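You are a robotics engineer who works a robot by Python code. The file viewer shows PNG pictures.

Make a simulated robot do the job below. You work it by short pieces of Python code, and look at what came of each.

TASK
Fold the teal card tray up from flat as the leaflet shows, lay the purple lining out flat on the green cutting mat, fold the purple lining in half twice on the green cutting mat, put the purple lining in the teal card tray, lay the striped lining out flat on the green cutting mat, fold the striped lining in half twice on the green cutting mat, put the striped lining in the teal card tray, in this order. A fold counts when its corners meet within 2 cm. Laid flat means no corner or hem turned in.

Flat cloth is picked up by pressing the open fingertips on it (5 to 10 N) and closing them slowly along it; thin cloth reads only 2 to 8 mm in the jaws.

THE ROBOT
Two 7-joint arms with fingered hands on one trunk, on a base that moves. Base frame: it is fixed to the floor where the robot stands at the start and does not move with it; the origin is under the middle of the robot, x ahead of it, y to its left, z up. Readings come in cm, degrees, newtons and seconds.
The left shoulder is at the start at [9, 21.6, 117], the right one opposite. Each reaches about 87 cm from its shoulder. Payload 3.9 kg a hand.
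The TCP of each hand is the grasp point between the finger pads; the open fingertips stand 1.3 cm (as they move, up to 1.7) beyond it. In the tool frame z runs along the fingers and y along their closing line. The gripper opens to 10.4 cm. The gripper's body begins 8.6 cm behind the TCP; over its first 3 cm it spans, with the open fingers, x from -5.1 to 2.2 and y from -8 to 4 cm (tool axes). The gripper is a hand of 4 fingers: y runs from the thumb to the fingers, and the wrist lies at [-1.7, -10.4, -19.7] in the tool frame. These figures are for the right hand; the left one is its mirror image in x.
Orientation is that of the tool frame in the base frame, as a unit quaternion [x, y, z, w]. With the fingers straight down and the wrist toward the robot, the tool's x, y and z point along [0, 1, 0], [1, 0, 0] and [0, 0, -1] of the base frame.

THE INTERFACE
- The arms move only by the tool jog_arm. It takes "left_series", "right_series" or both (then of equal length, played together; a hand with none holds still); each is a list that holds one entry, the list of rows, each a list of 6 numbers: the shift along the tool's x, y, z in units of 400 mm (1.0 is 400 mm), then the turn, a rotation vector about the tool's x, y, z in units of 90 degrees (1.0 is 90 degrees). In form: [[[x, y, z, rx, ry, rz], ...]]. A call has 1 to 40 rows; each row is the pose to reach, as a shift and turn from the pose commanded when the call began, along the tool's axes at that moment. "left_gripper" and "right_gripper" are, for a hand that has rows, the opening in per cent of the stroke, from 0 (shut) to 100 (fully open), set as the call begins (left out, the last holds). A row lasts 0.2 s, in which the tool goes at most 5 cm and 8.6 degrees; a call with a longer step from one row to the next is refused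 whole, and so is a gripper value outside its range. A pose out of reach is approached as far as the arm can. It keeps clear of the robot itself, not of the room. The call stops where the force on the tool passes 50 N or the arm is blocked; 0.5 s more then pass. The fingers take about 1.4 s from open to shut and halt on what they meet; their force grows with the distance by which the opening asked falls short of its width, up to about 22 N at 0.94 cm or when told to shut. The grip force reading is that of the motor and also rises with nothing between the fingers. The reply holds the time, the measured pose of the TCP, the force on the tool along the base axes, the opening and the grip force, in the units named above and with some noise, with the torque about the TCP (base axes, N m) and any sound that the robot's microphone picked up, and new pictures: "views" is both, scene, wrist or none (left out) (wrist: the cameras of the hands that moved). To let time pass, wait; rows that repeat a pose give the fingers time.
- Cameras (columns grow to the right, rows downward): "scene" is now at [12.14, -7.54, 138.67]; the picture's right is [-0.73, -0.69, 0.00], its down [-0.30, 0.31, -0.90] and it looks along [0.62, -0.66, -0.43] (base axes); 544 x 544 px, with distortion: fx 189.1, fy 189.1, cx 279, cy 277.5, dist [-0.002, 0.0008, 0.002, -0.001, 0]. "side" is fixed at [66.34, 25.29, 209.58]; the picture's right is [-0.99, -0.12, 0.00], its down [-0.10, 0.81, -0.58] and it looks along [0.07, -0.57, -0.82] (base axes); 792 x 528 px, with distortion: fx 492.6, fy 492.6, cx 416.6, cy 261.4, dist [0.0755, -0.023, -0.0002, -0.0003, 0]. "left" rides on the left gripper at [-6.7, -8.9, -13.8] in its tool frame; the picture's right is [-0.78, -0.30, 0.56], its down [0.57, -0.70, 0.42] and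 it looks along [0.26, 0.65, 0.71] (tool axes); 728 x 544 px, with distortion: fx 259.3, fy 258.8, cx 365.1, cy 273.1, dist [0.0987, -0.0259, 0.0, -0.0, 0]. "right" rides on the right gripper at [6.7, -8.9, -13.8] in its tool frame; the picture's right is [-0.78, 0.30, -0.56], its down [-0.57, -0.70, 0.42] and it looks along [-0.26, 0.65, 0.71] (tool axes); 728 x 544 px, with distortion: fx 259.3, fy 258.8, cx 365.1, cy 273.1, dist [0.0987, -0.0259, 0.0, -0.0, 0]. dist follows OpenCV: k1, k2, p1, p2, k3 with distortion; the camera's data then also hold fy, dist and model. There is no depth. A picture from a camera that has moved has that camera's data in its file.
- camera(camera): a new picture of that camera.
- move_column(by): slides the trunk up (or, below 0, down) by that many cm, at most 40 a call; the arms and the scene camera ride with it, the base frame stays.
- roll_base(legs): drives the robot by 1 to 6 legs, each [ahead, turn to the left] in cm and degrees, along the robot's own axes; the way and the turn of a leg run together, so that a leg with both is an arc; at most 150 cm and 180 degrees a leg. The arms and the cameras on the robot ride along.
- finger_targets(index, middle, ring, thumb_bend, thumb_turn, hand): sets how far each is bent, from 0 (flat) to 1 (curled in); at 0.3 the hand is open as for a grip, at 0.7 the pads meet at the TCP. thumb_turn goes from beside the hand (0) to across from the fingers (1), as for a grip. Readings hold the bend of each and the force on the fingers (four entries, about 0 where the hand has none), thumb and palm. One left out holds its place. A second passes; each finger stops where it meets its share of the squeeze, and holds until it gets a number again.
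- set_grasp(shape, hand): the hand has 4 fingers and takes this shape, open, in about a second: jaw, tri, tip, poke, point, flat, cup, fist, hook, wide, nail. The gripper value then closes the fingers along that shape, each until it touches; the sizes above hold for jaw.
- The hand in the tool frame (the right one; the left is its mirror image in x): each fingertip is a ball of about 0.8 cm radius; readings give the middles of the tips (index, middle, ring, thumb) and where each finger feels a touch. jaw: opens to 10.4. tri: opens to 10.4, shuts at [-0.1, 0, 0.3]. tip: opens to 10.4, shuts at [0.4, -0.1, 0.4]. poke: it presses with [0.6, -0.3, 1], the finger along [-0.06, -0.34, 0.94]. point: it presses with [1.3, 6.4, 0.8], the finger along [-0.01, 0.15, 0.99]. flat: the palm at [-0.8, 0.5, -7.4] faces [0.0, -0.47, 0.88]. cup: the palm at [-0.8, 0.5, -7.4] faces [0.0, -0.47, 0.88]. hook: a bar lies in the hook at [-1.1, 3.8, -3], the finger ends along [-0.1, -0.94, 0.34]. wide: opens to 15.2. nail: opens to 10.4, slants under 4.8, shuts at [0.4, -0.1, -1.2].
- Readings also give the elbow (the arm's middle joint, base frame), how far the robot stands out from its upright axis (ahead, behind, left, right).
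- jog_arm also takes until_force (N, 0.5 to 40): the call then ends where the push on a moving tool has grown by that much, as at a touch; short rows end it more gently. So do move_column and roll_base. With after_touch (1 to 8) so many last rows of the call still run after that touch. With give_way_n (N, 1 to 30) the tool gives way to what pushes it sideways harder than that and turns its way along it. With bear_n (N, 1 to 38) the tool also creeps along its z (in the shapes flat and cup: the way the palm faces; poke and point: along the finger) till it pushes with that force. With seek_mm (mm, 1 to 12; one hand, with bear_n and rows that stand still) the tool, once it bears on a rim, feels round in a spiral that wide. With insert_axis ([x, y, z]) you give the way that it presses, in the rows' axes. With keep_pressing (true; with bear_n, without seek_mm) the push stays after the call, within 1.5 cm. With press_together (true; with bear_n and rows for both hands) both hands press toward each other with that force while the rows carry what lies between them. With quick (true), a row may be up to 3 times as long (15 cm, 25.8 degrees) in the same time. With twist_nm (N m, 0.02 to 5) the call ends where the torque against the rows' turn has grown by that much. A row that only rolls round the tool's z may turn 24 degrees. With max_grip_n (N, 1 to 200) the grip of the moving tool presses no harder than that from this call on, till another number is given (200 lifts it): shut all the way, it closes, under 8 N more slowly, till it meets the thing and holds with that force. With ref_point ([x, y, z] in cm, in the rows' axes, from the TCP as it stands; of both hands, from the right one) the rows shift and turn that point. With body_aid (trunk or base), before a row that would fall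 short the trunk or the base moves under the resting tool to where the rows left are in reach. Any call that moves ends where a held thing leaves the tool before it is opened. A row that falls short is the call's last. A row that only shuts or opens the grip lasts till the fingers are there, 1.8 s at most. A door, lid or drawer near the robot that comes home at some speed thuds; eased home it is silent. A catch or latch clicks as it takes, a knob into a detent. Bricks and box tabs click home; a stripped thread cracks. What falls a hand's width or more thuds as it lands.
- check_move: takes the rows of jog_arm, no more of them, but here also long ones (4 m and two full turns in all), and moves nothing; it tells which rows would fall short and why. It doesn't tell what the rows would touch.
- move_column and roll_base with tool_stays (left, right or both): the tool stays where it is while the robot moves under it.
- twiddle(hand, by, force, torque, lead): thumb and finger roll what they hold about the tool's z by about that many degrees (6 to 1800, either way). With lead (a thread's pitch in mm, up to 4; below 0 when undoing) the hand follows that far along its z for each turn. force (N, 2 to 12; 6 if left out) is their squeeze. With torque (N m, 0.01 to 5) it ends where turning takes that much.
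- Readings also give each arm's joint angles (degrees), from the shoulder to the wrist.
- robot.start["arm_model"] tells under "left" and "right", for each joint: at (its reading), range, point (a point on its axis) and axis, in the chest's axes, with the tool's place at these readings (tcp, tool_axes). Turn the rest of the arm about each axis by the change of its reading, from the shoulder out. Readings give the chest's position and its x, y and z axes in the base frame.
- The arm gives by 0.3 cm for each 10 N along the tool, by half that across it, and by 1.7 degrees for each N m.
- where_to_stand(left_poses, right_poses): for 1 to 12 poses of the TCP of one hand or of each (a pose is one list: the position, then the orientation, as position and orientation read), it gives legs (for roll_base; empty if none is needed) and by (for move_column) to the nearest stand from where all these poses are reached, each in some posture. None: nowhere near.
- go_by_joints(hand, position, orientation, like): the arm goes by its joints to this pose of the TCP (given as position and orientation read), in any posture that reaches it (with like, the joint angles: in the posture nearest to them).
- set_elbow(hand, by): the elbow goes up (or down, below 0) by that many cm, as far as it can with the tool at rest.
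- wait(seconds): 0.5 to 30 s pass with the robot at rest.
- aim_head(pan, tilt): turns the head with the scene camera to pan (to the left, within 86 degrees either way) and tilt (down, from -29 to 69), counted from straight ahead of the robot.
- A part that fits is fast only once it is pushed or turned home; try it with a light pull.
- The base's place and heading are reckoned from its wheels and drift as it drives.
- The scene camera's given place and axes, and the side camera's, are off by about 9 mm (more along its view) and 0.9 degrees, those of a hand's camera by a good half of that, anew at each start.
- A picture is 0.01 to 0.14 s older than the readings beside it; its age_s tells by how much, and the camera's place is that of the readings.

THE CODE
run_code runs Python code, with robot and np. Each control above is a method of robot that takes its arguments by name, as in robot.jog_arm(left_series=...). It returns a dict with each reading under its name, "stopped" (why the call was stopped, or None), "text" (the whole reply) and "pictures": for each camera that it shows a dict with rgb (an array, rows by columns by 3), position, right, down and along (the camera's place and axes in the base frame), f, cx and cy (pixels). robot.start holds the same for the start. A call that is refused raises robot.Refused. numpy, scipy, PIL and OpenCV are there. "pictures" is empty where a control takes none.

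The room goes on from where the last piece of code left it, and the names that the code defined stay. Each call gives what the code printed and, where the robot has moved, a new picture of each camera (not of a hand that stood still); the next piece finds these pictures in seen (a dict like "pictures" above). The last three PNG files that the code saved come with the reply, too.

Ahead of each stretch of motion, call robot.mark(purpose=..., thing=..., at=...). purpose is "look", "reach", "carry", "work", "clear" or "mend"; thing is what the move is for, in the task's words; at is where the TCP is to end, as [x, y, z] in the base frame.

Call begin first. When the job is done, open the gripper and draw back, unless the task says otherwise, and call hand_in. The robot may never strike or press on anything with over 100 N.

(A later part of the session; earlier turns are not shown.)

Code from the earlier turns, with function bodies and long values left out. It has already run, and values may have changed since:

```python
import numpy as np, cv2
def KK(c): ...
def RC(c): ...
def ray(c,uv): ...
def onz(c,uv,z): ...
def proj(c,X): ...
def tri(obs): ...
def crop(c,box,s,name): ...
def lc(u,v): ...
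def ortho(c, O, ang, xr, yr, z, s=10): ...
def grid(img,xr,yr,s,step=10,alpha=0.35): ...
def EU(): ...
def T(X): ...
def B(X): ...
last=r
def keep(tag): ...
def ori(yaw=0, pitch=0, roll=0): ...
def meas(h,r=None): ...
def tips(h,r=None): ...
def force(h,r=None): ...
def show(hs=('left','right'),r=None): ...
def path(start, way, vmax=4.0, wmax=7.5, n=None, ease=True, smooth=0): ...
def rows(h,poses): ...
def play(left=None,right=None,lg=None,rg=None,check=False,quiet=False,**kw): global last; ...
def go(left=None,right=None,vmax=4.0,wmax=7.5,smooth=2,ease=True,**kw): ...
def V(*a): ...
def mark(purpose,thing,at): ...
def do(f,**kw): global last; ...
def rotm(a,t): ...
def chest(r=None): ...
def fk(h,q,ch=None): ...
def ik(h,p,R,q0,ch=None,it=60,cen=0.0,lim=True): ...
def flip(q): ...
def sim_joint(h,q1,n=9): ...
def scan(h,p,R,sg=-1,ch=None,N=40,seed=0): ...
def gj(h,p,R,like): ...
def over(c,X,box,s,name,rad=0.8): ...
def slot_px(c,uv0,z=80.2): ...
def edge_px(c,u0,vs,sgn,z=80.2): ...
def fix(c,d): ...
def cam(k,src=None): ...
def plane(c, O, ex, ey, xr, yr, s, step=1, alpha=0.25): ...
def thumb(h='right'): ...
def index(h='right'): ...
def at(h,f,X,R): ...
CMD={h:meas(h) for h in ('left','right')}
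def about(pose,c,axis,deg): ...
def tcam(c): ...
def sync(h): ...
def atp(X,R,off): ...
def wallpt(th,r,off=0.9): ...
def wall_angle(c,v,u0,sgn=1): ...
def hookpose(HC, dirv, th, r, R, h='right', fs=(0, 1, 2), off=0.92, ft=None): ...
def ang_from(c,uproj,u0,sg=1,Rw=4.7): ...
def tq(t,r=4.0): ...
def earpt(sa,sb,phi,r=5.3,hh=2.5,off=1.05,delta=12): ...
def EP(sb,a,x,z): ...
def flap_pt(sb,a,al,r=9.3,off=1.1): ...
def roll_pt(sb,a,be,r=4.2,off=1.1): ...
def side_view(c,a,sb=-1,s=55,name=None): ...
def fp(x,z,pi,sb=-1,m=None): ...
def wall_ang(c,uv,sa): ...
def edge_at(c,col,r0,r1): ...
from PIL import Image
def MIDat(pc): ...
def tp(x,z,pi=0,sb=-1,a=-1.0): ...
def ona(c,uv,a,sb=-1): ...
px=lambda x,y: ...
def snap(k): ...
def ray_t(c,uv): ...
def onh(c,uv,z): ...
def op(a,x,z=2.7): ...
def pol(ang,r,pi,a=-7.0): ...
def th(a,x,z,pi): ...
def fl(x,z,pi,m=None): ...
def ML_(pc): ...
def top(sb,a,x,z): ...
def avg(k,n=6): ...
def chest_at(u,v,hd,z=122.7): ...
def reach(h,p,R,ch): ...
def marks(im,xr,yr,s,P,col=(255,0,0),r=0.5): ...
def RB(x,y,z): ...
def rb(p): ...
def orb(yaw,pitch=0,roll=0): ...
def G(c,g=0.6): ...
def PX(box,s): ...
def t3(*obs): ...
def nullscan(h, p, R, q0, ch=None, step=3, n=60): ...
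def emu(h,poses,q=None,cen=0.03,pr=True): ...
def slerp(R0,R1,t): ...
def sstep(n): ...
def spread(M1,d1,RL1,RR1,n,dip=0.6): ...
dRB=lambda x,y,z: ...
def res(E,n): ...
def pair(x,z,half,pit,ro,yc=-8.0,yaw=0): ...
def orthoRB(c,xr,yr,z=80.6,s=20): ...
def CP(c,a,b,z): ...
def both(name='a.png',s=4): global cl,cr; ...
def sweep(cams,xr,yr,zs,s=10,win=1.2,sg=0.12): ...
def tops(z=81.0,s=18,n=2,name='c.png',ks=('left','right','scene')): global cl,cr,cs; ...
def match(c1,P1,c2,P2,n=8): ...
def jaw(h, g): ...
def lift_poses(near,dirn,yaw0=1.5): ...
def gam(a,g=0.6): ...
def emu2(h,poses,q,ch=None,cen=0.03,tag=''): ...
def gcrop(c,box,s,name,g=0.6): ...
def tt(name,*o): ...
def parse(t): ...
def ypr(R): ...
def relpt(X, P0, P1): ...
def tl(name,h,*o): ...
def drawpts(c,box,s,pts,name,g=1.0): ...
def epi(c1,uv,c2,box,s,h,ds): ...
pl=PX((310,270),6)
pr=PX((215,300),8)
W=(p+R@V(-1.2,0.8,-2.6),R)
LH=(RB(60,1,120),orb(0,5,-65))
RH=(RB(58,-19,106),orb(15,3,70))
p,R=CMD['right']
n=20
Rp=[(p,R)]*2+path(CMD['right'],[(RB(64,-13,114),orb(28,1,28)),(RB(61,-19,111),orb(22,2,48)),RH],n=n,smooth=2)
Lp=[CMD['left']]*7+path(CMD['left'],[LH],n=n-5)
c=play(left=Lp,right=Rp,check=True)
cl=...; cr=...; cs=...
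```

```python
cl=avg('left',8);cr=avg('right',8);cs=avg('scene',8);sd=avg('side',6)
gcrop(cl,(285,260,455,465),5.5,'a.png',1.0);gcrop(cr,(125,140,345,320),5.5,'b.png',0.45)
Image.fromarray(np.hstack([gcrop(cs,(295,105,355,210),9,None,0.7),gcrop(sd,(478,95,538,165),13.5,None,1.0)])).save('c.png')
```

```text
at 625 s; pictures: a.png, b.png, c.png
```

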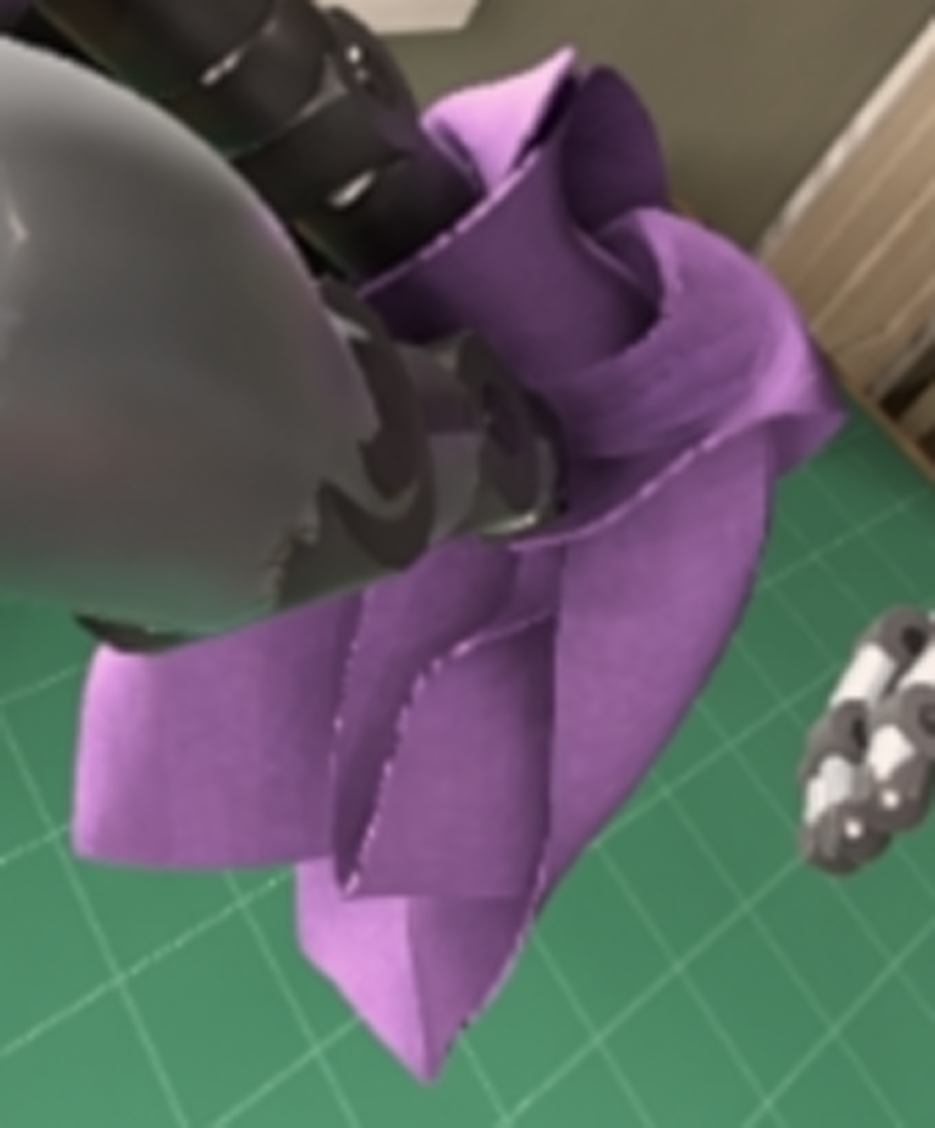

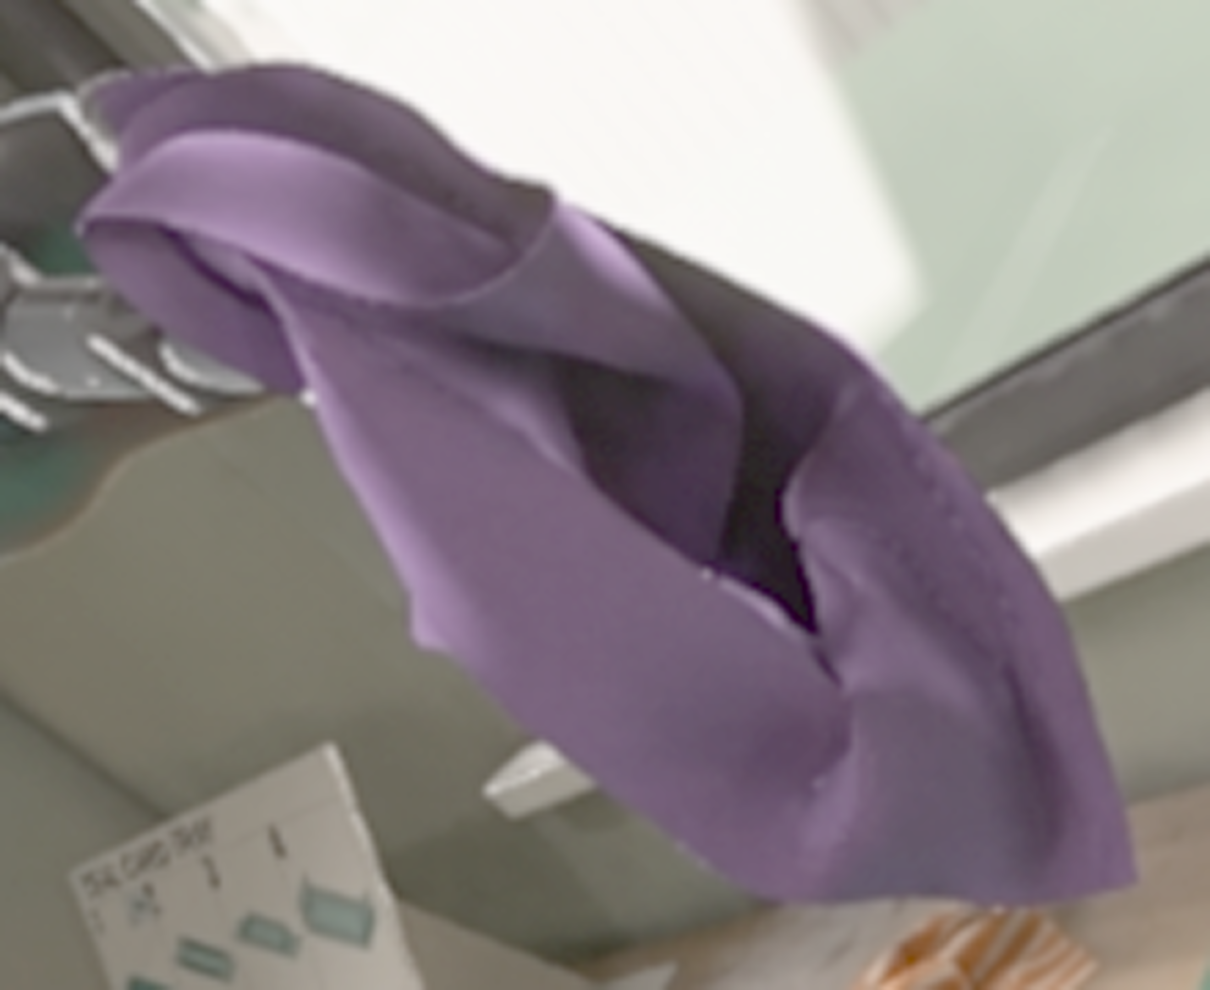

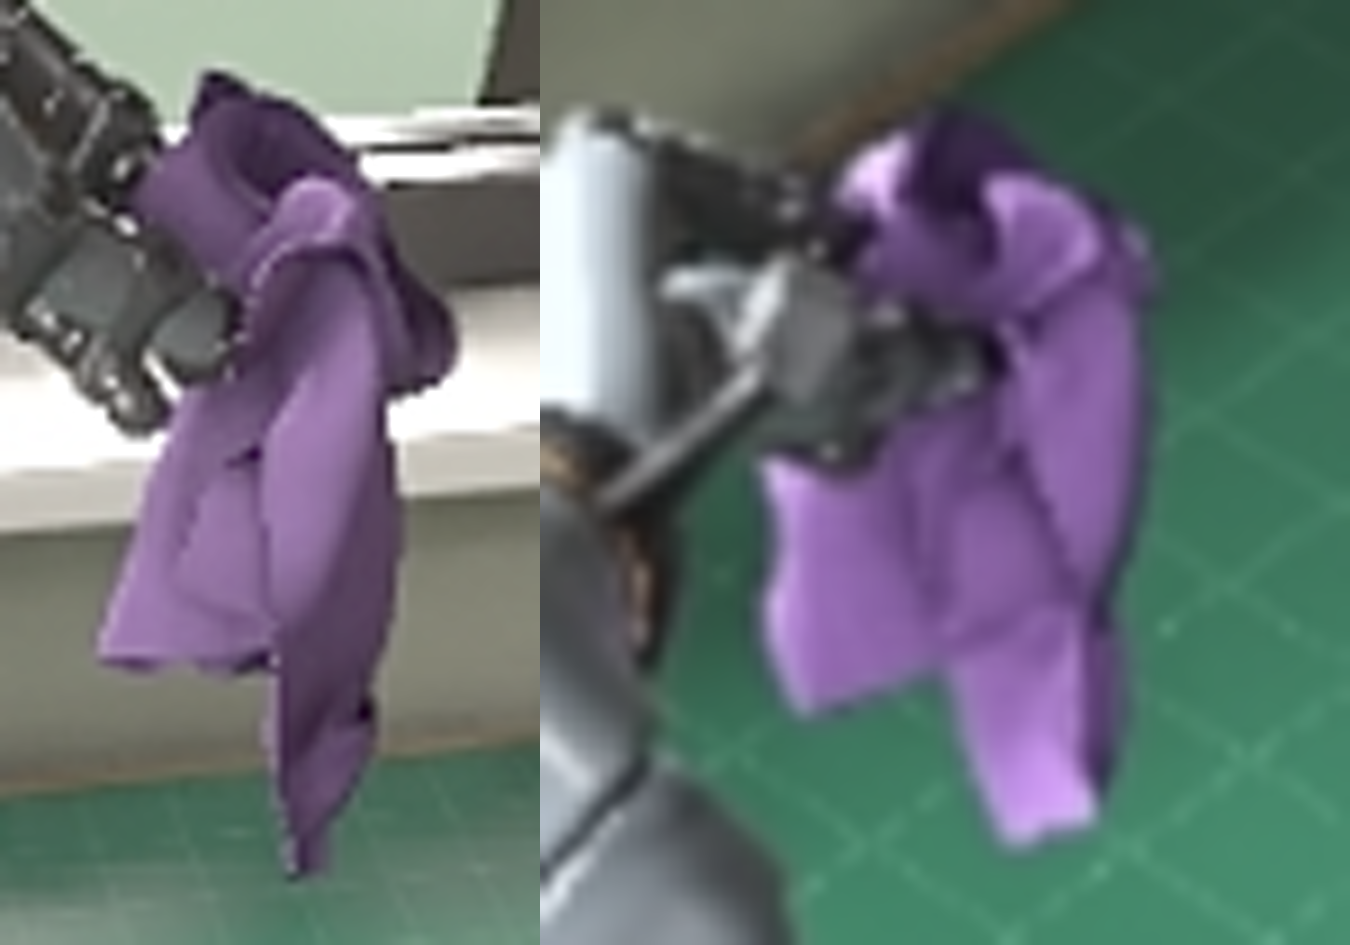

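```python
pl=PX((285,260),5.5);pr=PX((125,140),5.5);pc=PX((295,105),9);ps=PX((478,95),13.5)
C0=tl('corner','right',(cl,pl(430,1083)),(cr,pr(1138,885)))
tl('corner s','right',(cs,pc(292,880)),(cr,pr(1138,885)))
tl('corner s2','right',(cs,pc(292,880)),(cl,pl(430,1083)))
tl('other','right',(cl,pl(300,945)),(cr,pr(1138,885)))
tl('other s','right',(cs,pc(325,865)),(cr,pr(1138,885)))
tl('other s','right',(cs,pc(325,865)),(cl,pl(300,945)))
tl('c1end','right',(cl,pl(78,855)),(cs,pc(100,660)))
print('epi from left corner');epi(cl,pl(430,1083),cr,(125,140),5.5,'right',(28,30,32,34,36,38))
print('epi from left 300,945');epi(cl,pl(300,945),cr,(125,140),5.5,'right',(28,30,32,34,36,38))
print(rb(T(cr['position'])),rb(T(cl['position'])))
```

```text
corner RB [ 60.27  -7.59 102.62] tool [ 0.11  5.17 10.98] [1.48 1.48]
corner s RB [ 62.75  -5.32 101.73] tool [-0.35  8.1  12.8 ] [0.01 0.01]
corner s2 RB [ 57.91  -4.84 105.62] tool [ 4.11  3.75 12.99] [0.22 0.22]
other RB [ 62.18  -5.64 101.76] tool [-0.34  7.46 12.62] [0.44 0.44]
other s RB [ 62.44  -6.27 102.44] tool [ 0.06  7.59 11.76] [0.22 0.22]
other s RB [ 61.66  -5.61 102.8 ] tool [ 0.71  7.03 12.42] [0.65 0.65]
c1end RB [ 60.37   2.08 110.28] tool [10.34  8.14 17.21] [0.06 0.06]
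epi from left corner
28 [ 5.6  3.7 13.1] [792. 896.]
30 [ 3.6  3.8 12.6] [889. 939.]
32 [ 1.7  3.9 12.2] [985. 982.]
34 [-0.2  3.9 11.7] [1078. 1024.]
36 [-2.2  4.  11.2] [1169. 1066.]
38 [-4.1  4.  10.7] [1259. 1108.]
epi from left 300,945
28 [ 5.6  6.3 14.1] [848. 816.]
30 [ 3.6  6.6 13.7] [940. 852.]
32 [ 1.7  6.8 13.3] [1029.  886.]
34 [-0.3  7.1 12.9] [1115.  920.]
36 [-2.2  7.3 12.5] [1199.  953.]
38 [-4.1  7.6 12.1] [1281.  985.]
[ 51.1  -31.7  116.41] [ 51.68  10.17 130.19]
at 625 s; pictures: none, as the robot has not moved
```

```python
def avgf(k,n):
    acc=[snap(k) for _ in range(n)];c=dict(acc[0]);c['f32']=np.mean([a['rgb'] for a in acc],0);c['rgb']=c['f32'].round().astype(np.uint8);return c
def enh(c,box,s,lo=None,hi=None,sh=1.5):
    a=c['f32'][box[1]:box[3],box[0]:box[2]]
    m=(a[...,2]>a[...,1]*1.12)&(a[...,0]>a[...,1]*1.05)
    g=np.log(a[...,0]+a[...,2]+2)
    lo=np.percentile(g[m],2) if lo is None else lo;hi=np.percentile(g[m],99) if hi is None else hi
    g=cv2.resize(g,None,fx=s,fy=s,interpolation=cv2.INTER_CUBIC);mm=cv2.resize(m.astype(np.float32),None,fx=s,fy=s,interpolation=cv2.INTER_CUBIC)>0.5
    g=g+sh*(g-cv2.GaussianBlur(g,(0,0),s*2.0))
    o=np.clip((g-lo)/(hi-lo),0,1)*230+20;o=np.dstack([o,o,o]);o[~mm]=o[~mm]*np.array([0.2,0.5,0.2])+np.array([0,40,0])
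    return o.astype(np.uint8)
cr=avgf('right',16);cs=avgf('scene',16);cl=avgf('left',10)
Image.fromarray(enh(cr,(185,175,345,320),7)).save('b.png')
Image.fromarray(np.hstack([enh(cs,(295,105,355,210),10)[:1045],enh(cl,(290,270,450,460),5.5)[:1045]])).save('a.png')
```

```text
at 625 s; pictures: b.png, a.png
```

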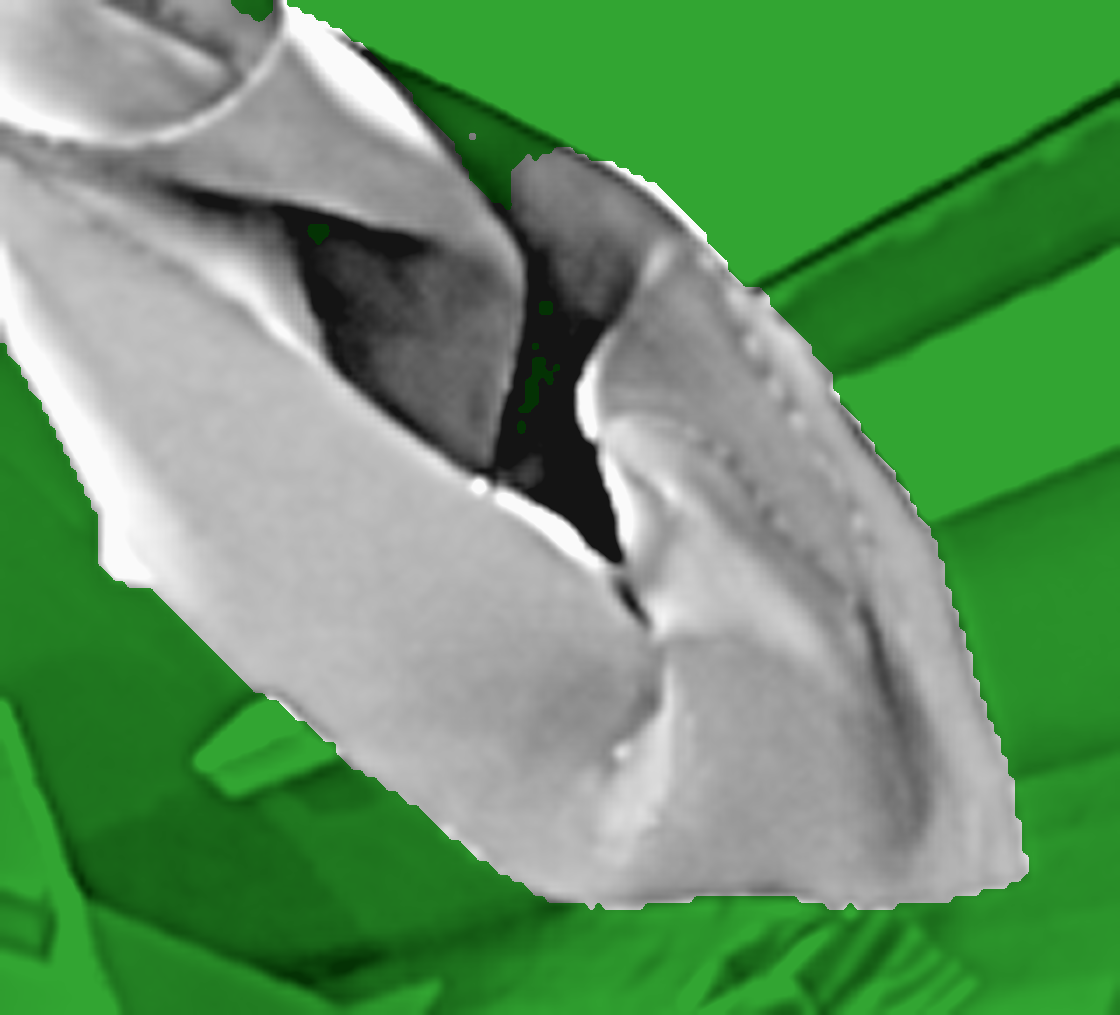

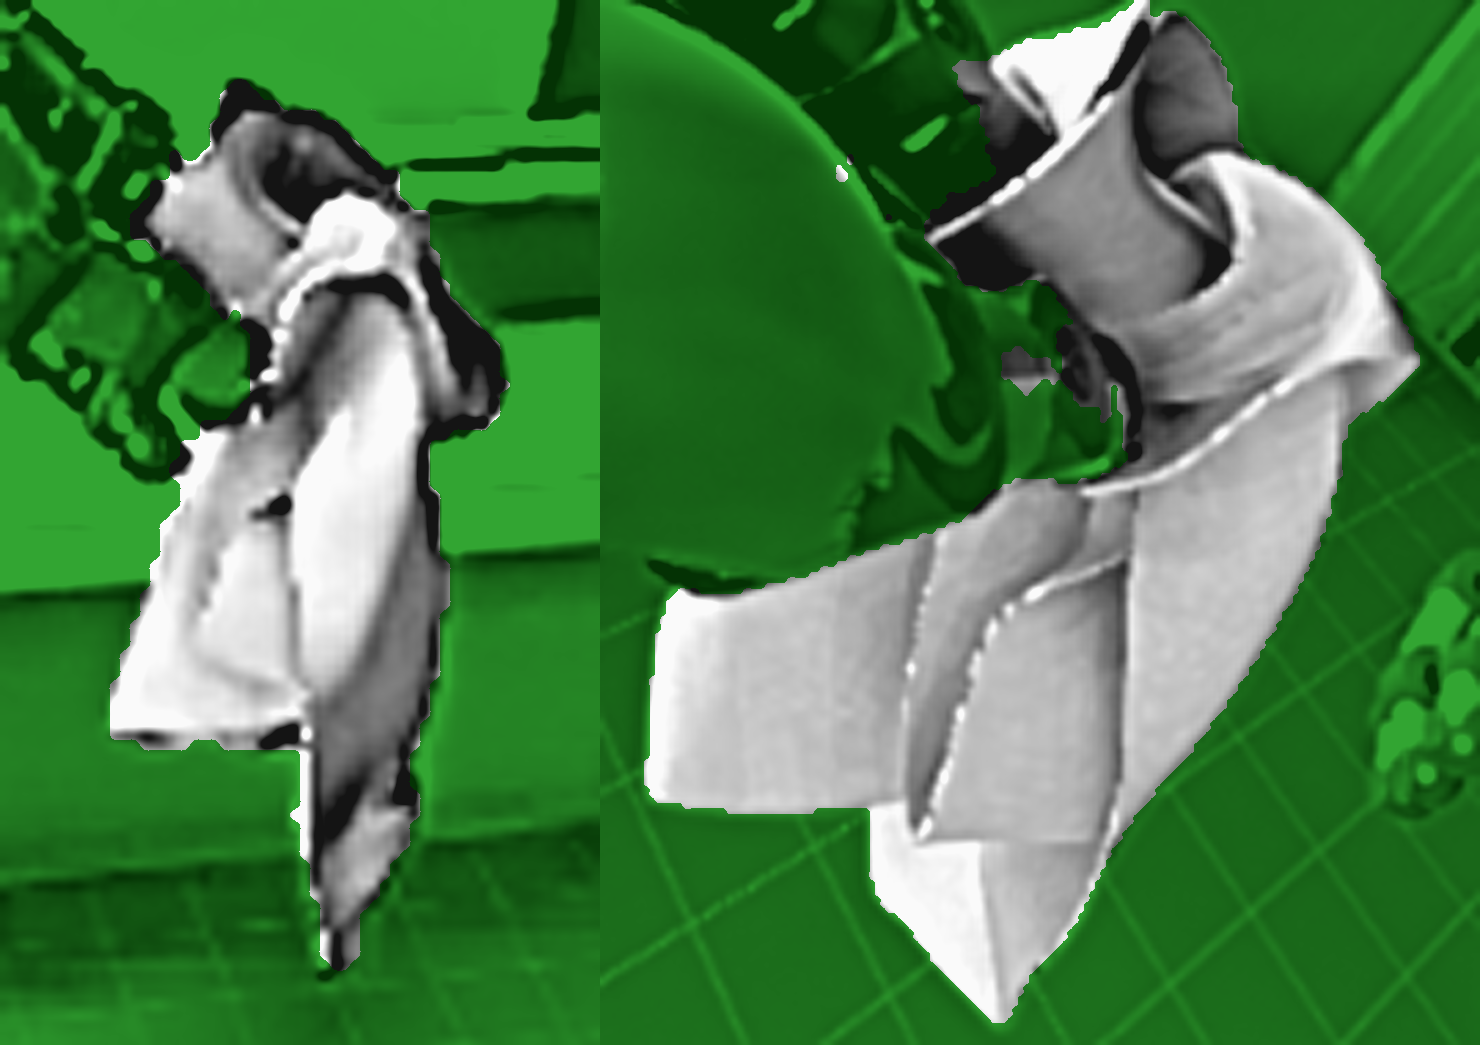

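```python
LH2=(RB(58,1,121),orb(-25,5,-62))
X=relpt(RB(62.5,-5.5,101.7),meas('left'),LH2);print(rb(X))
RR=orb(35,0,80);G1=(X+V(0,0,2.0),RR);G0=(G1[0]-RR[:,2]*7,RR);print(rb(G0[0]))
n=9
Lp=path(CMD['left'],[LH2],n=n);Rp=path(CMD['right'],[G0],n=n)
q=emu2('right',Rp,last['right_joint angles']);emu2('right',path(G0,[G1]),q);emu2('left',Lp,last['left_joint angles'])
c=play(left=Lp,right=Rp,check=True)
if c['text'].startswith('every'):
    mark('mend','purple lining',G1[0])
    play(left=Lp,right=Rp,rg=50)
    cl=avgf('left',6);cr=avgf('right',8);cs=avgf('scene',6)
    gcrop(cl,(285,260,505,480),4.5,'a.png',1.0);gcrop(cr,(100,100,420,400),3.4,'b.png',0.45);gcrop(cs,(285,100,395,230),7,'c.png',0.6)
```

```text
[ 57.84  -4.96 102.45]
[ 61.79 -10.6  105.66]
 right end [  75.   53. -106.   60.   24.   71.  140.] maxstep 6 err 0.0 margin 32 elb [ 59. -59. 121.]
 right end [  74.   57. -103.   77.   23.   58.  136.] maxstep 9 err 0.0 margin 34 elb [ 58. -60. 121.]
 left end [ 57.  62. -36. 106. 116. -44.  38.] maxstep 13 err 0.0 margin 22 elb [ 81.  20. 119.]
every row is in reach
left fingertips at the last pose, as now bent (base frame): [[53.8, -85.3, 121.3], [54.8, -84.5, 119.7], [55.9, -84.6, 118.3], [54.1, -84.0, 120.5]]
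right fingertips at the last pose, as now bent (base frame): [[49.5, -93.9, 106.5], [49.3, -94.3, 104.5], [49.0, -94.9, 102.5], [43.8, -91.8, 105.6]]
t 627.0 stopped None ["left joints allow a turn about the tool's z of: [110.0, -130.0]", "right joints allow a turn about the tool's z of: [40.0, -40.0]", 'stops so far: 2, the hardest at 71 N']
  left p [ 96.17 -29.66 120.77] ypr [-25.3   4.5 -62.1] F [-0.3  0.4 -0.5] open 0.02 grip 11.7 ff [0.1, 0.0, 0.0, 0.1, 0.1, 0.0] elb [ 82.  20. 121.] q [ 61  64 -41 105 120 -42  36]
  right p [ 95.64 -41.46 105.8 ] ypr [35.1  0.2 79.7] F [ 0.3 -0.1  0.3] open 5.02 grip 0.1 ff [0.0, 0.0, 0.0, 0.0, 0.0, 0.0] elb [ 60. -59. 122.] q [  78   54 -112   63   28   71  138]
at 628 s; pictures: scene, right, left, side, a.png, b.png, c.png
```

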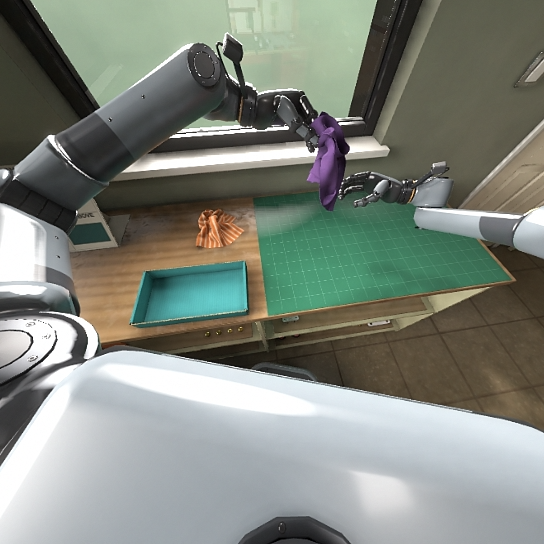

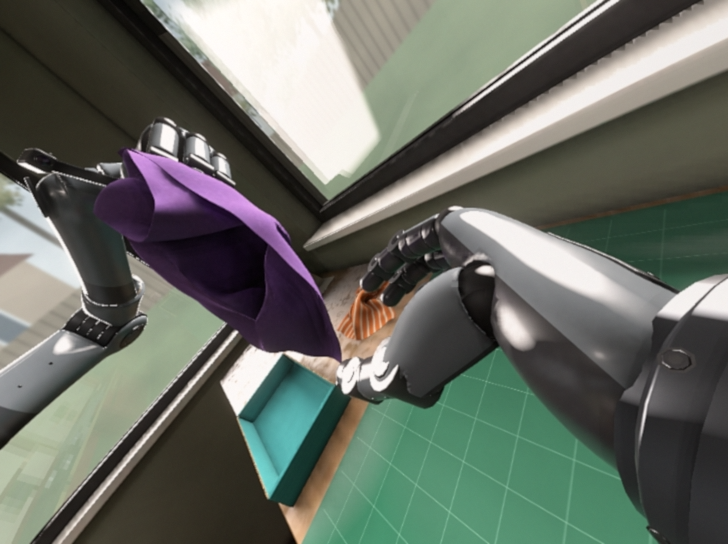

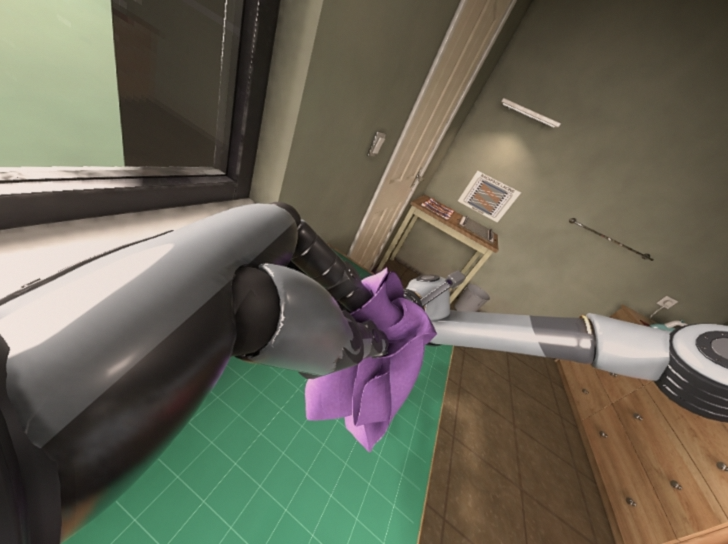

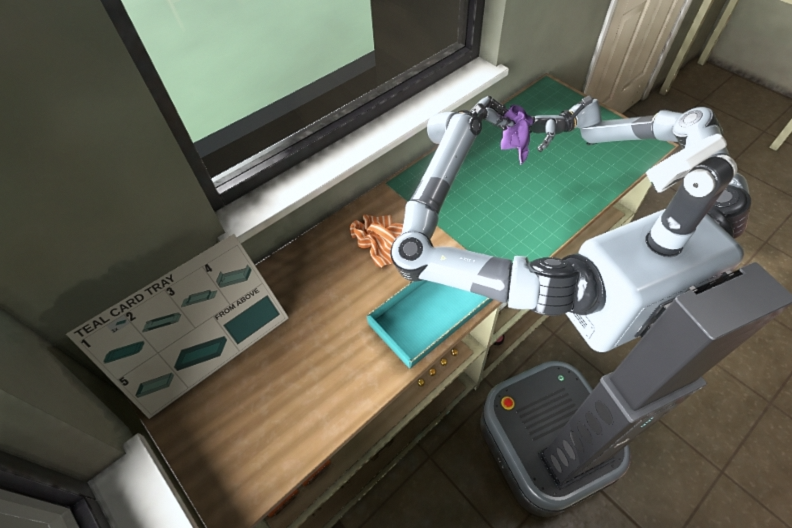

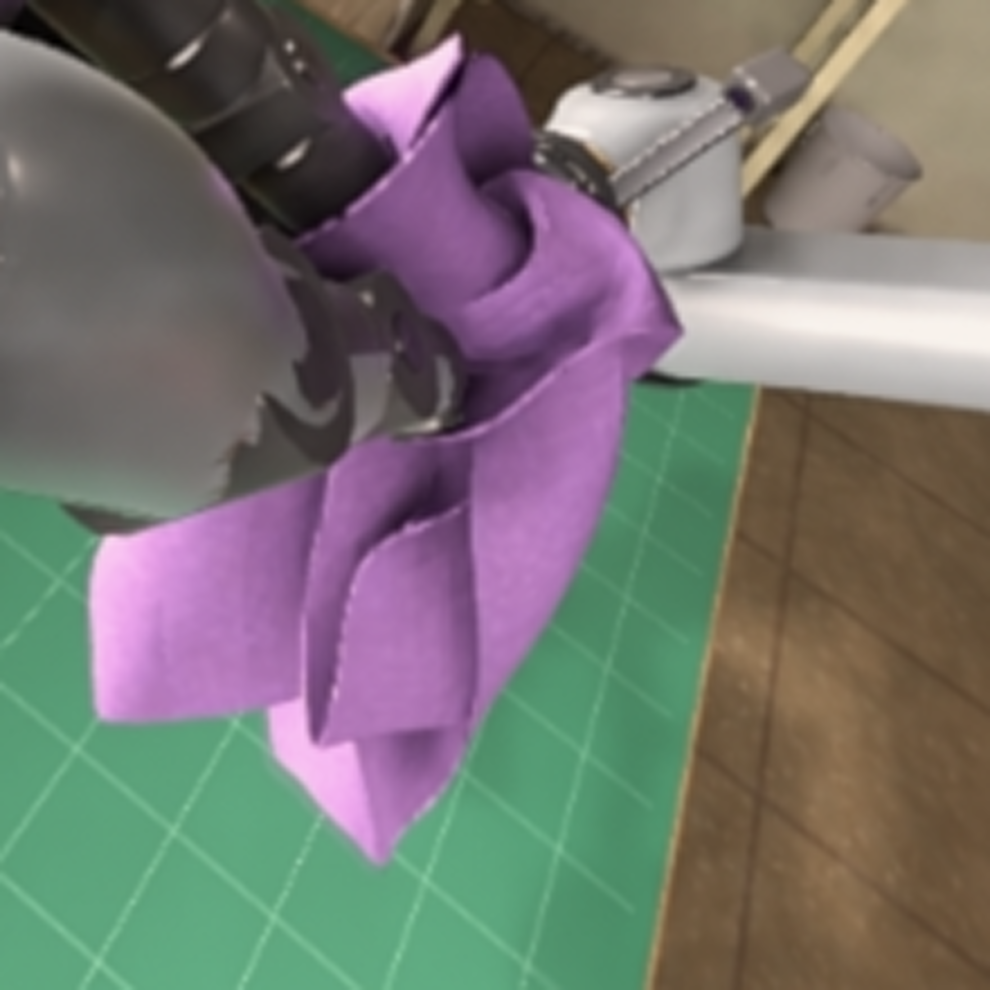

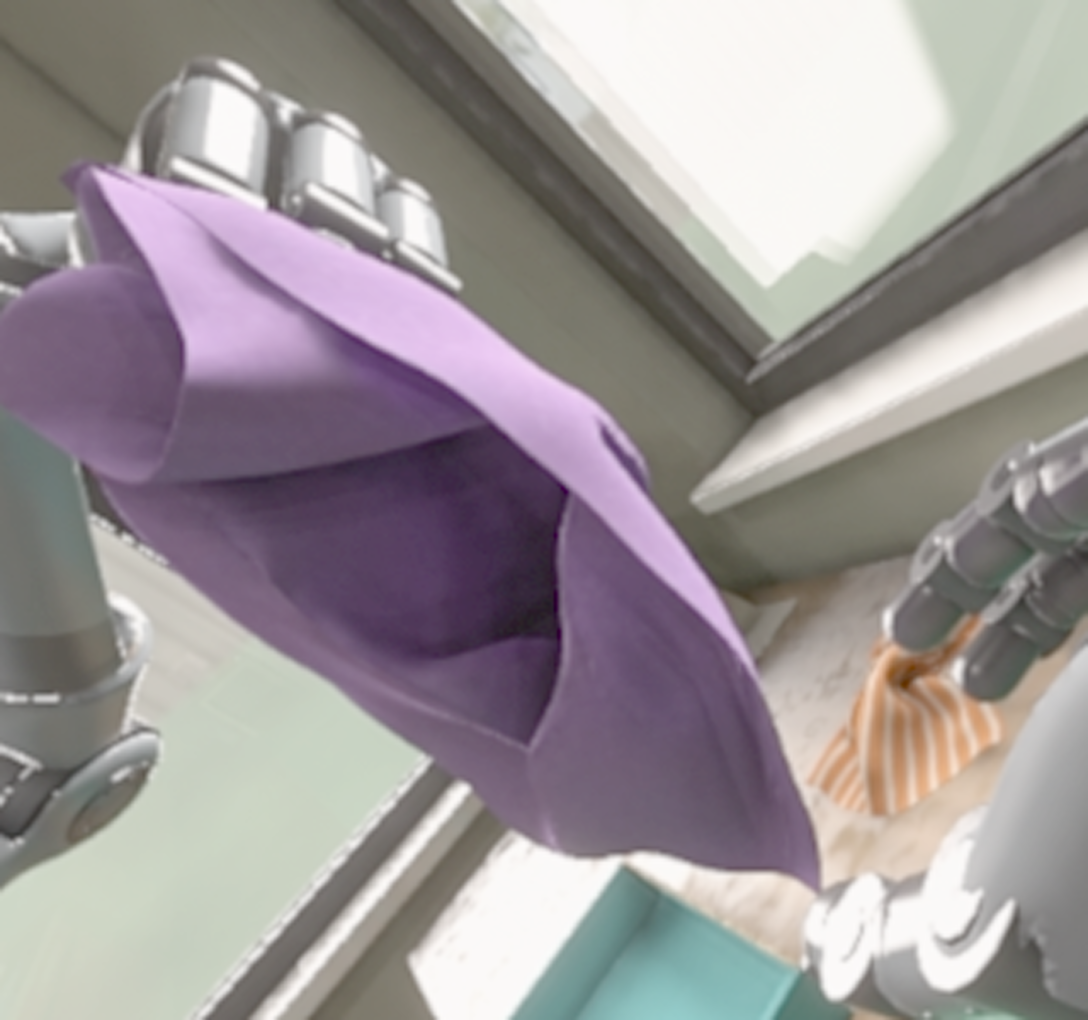

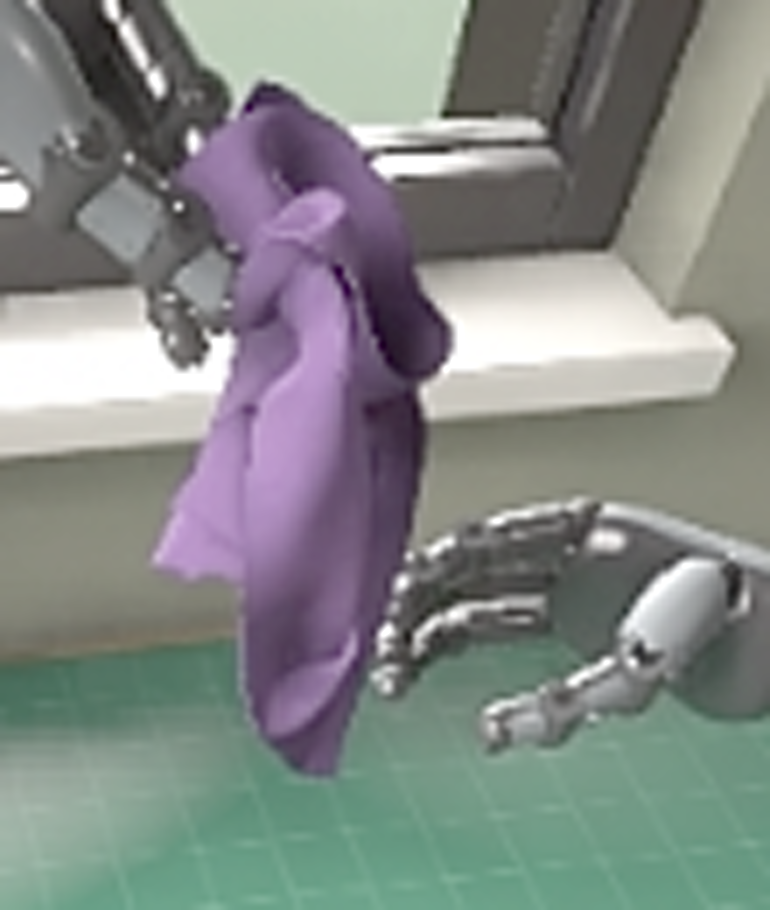

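```python
cr=avgf('right',16);cs=avgf('scene',16);sd=avgf('side',12)
Image.fromarray(enh(cr,(90,140,350,370),4.6,sh=1.2)).save('b.png')
Image.fromarray(np.hstack([enh(cs,(298,105,358,215),9.5)[:1040],enh(sd,(490,100,545,170),15)[:1040]])).save('a.png')
```

```text
at 628 s; pictures: b.png, a.png
```

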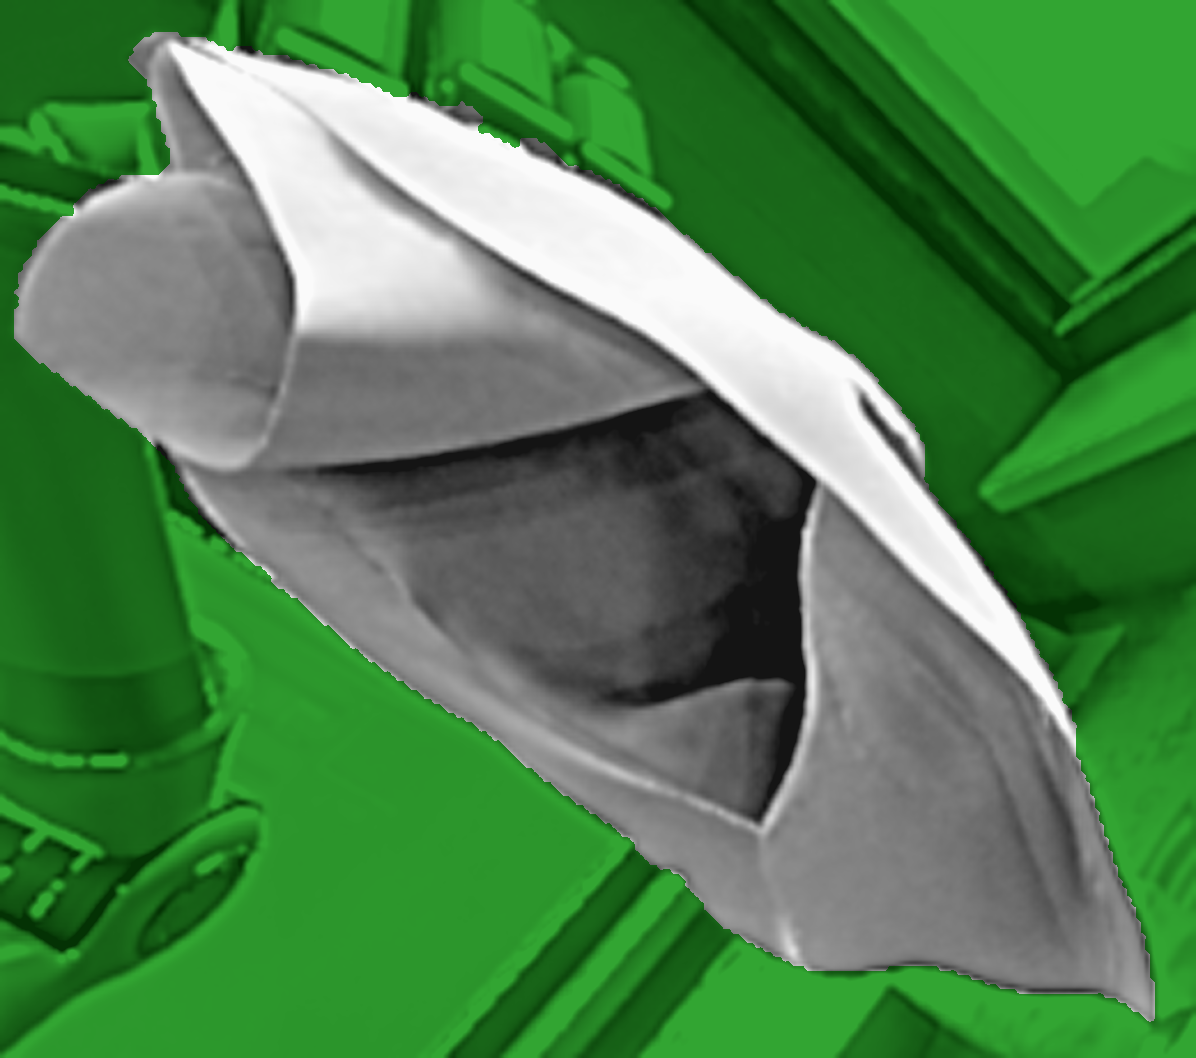

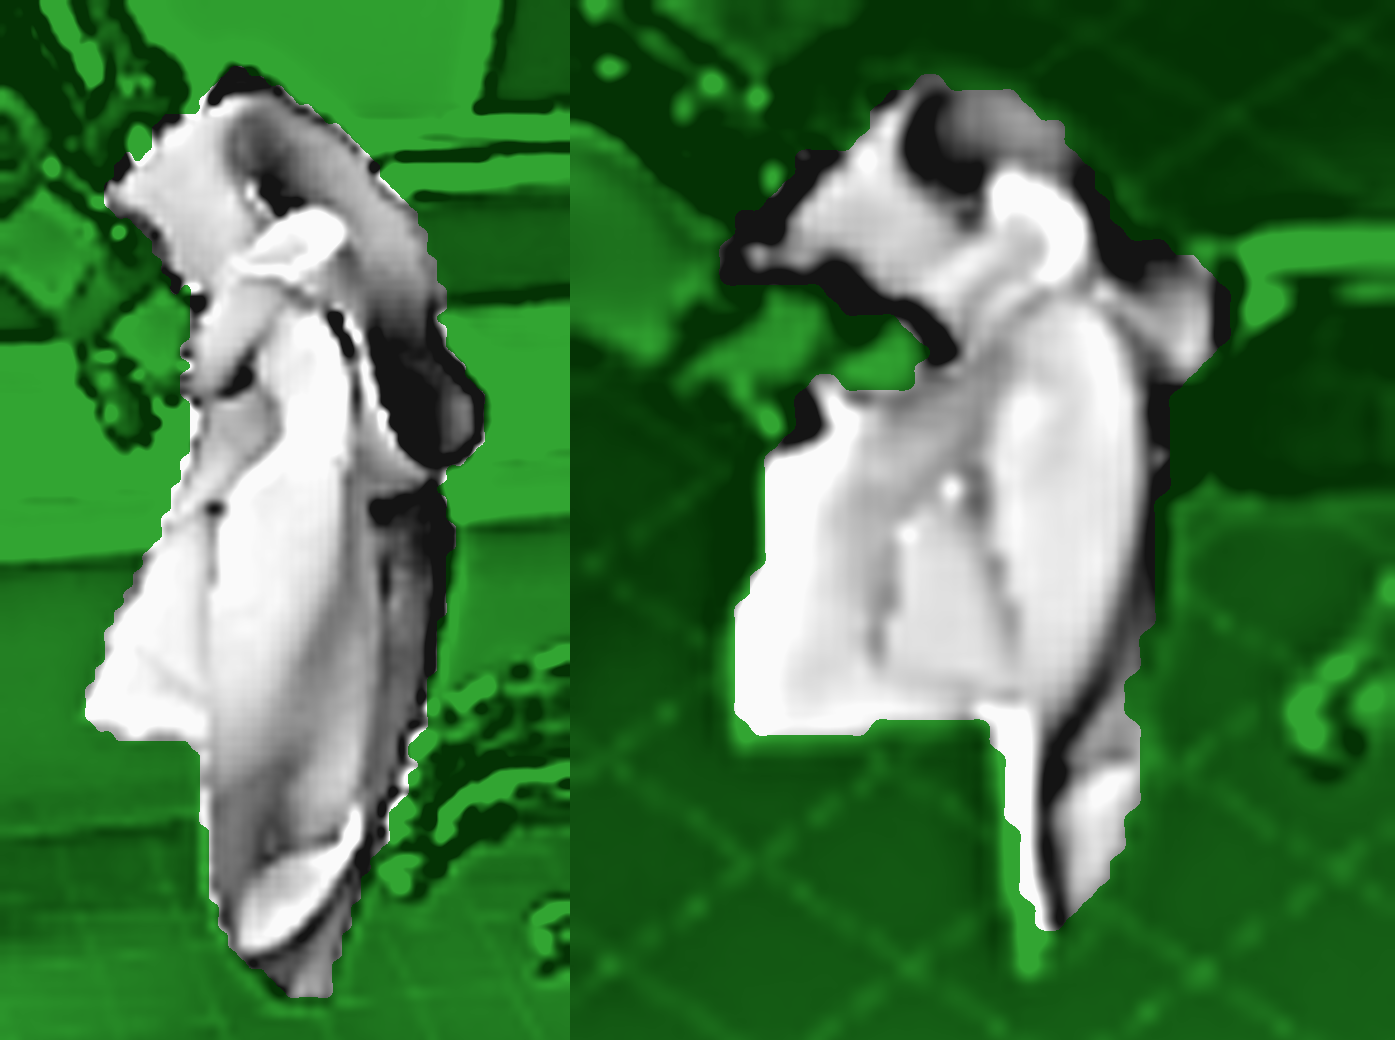

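```python
pr=PX((90,140),4.6)
def epidraw(c1,uvs,c2,box,s,h,ds,img):
    a=img.copy();p,R=meas(h)
    cols=[(255,0,0),(255,255,0),(0,255,255),(255,0,255),(0,120,255),(255,140,0),(255,255,255)]
    for k,uv in enumerate(uvs):
        o,d=ray(c1,uv);d=d/np.linalg.norm(d)
        for t in ds:
            X=o+d*t;u=np.ravel(proj(c2,X));x,y=((u+.5-np.array(box[:2]))*s).round().astype(int)
            cv2.circle(a,(int(x),int(y)),3,cols[k%7],-1);cv2.putText(a,str(t),(int(x)-8,int(y)-6),0,0.4,cols[k%7],1)
    return a
U=[pr(345,150),pr(560,290),pr(705,385),pr(820,485),pr(1000,660),pr(765,830),pr(1150,1018)]
a=epidraw(cr,U,cs,(298,105),9.5,'right',(18,20,22,24,26,28),enh(cs,(298,105,358,215),9.5,sh=0.5))[:1040]
b=epidraw(cr,U,sd,(490,100),15,'right',(18,20,22,24,26,28),enh(sd,(490,100,545,170),15,sh=0.5))[:1040]
Image.fromarray(np.hstack([a,b])).save('a.png')
p,R=meas('right')
for uv in U:
    o,d=ray(cr,uv);d=d/np.linalg.norm(d);print([tuple((R.T@(T(o+d*t)-p)).round(1)) for t in (20,22,24)],rb(T(o+d*22)).round(1))
```

```text
[(np.float64(14.4), np.float64(1.6), np.float64(1.2)), (np.float64(15.2), np.float64(2.6), np.float64(2.7)), (np.float64(16.0), np.float64(3.7), np.float64(4.2))] [ 60.6  -4.7 120.3]
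[(np.float64(12.1), np.float64(2.1), np.float64(1.9)), (np.float64(12.6), np.float64(3.2), np.float64(3.5)), (np.float64(13.2), np.float64(4.4), np.float64(5.0))] [ 60.9  -4.1 117.6]
[(np.float64(10.1), np.float64(2.4), np.float64(2.3)), (np.float64(10.4), np.float64(3.6), np.float64(3.9)), (np.float64(10.8), np.float64(4.7), np.float64(5.5))] [ 61.2  -3.9 115.4]
[(np.float64(8.0), np.float64(2.4), np.float64(2.6)), (np.float64(8.2), np.float64(3.5), np.float64(4.3)), (np.float64(8.4), np.float64(4.7), np.float64(5.9))] [ 61.2  -3.9 113.1]
[(np.float64(4.2), np.float64(1.8), np.float64(3.0)), (np.float64(4.0), np.float64(2.9), np.float64(4.7)), (np.float64(3.8), np.float64(4.0), np.float64(6.3))] [ 60.9  -4.6 108.9]
[(np.float64(5.6), np.float64(-1.7), np.float64(4.9)), (np.float64(5.5), np.float64(-1.0), np.float64(6.8)), (np.float64(5.4), np.float64(-0.3), np.float64(8.6))] [ 56.3  -4.9 110. ]
[(np.float64(-0.8), np.float64(-1.8), np.float64(3.5)), (np.float64(-1.5), np.float64(-1.0), np.float64(5.2)), (np.float64(-2.2), np.float64(-0.3), np.float64(7.0))] [ 57.9  -7.1 103.4]
at 628 s; pictures: a.png
```

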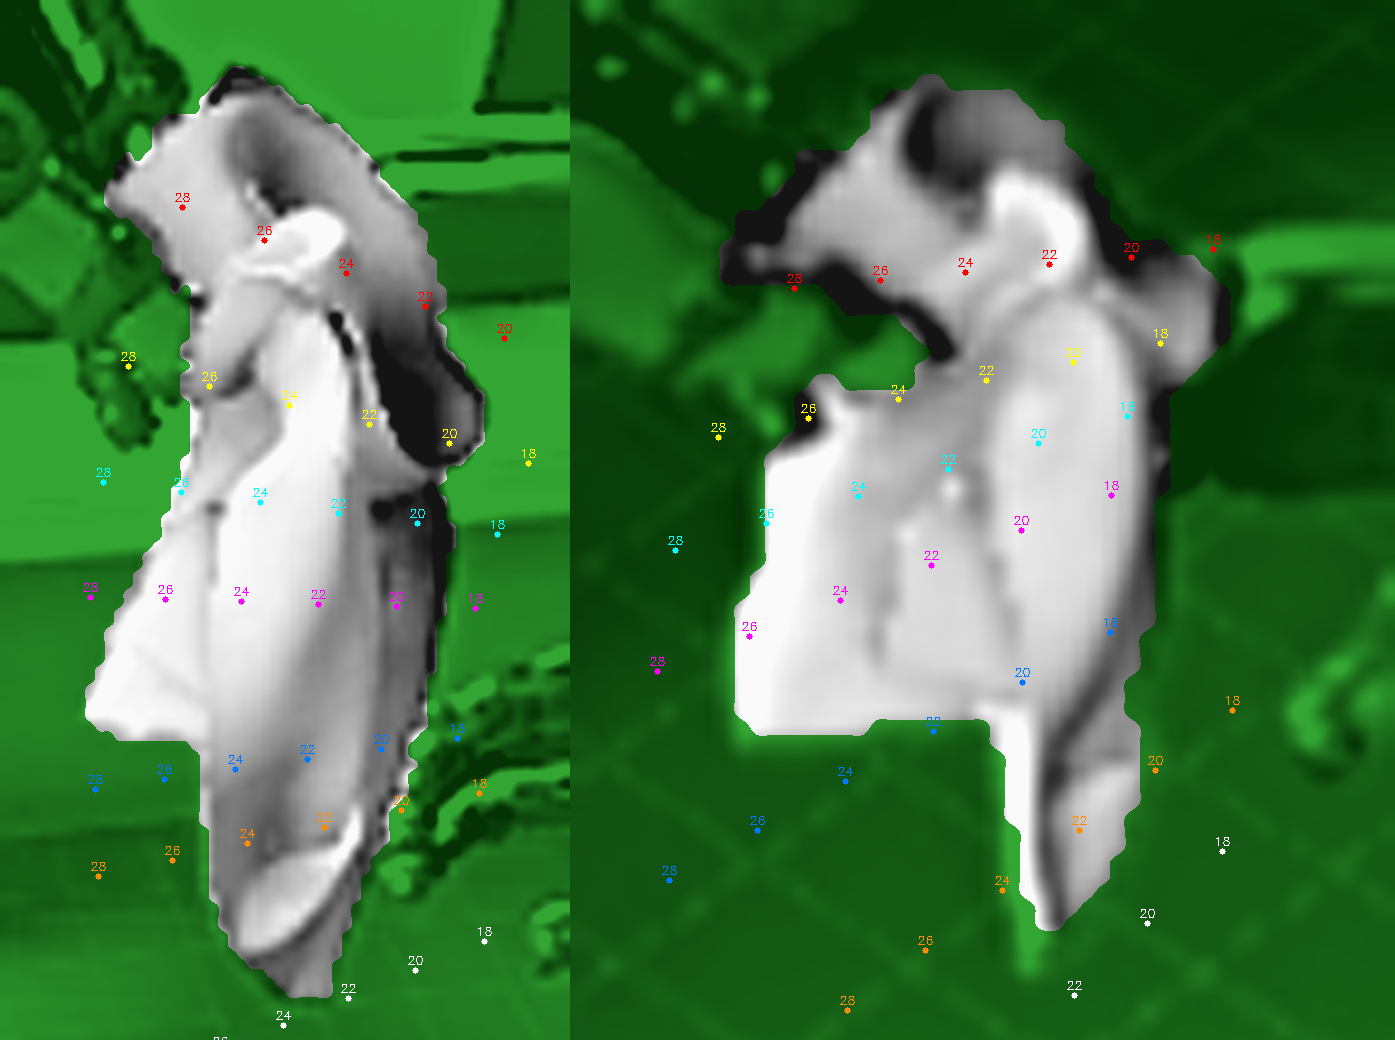

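```python
p,R=meas('right')
W=[(p+R@V(6.5,2.0,-1.0),R),(p+R@V(7.6,2.3,0.8),R),(p+R@V(7.6,2.3,3.0),R)]
mark('mend','purple lining',W[-1][0])
go(right=W,vmax=2.2,smooth=1,rg=38)
cr=avgf('right',8);cs=avgf('scene',8)
p,R=meas('right');pts=[p+R@V(0,0,0.35)]+list(tips('right'))
drawpts(cr,(200,160,480,460),3.6,pts,'b.png',0.45);drawpts(cs,(295,105,395,220),8,pts,'c.png',0.6)
```

```text
t 629.8 stopped None ["right joints allow a turn about the tool's z of: [30.0, -60.0]", 'stops so far: 2, the hardest at 71 N']
  right p [ 96.4  -36.54 112.81] ypr [35.   0.2 79.8] F [-0.3  0.2  0.3] open 3.95 grip 0.1 ff [0.0, 0.0, 0.1, 0.0, 0.0, 0.0] elb [ 59. -59. 126.] q [  86   58 -110   75   28   62  142]
at 630 s; pictures: scene, right, side, b.png, c.png
```

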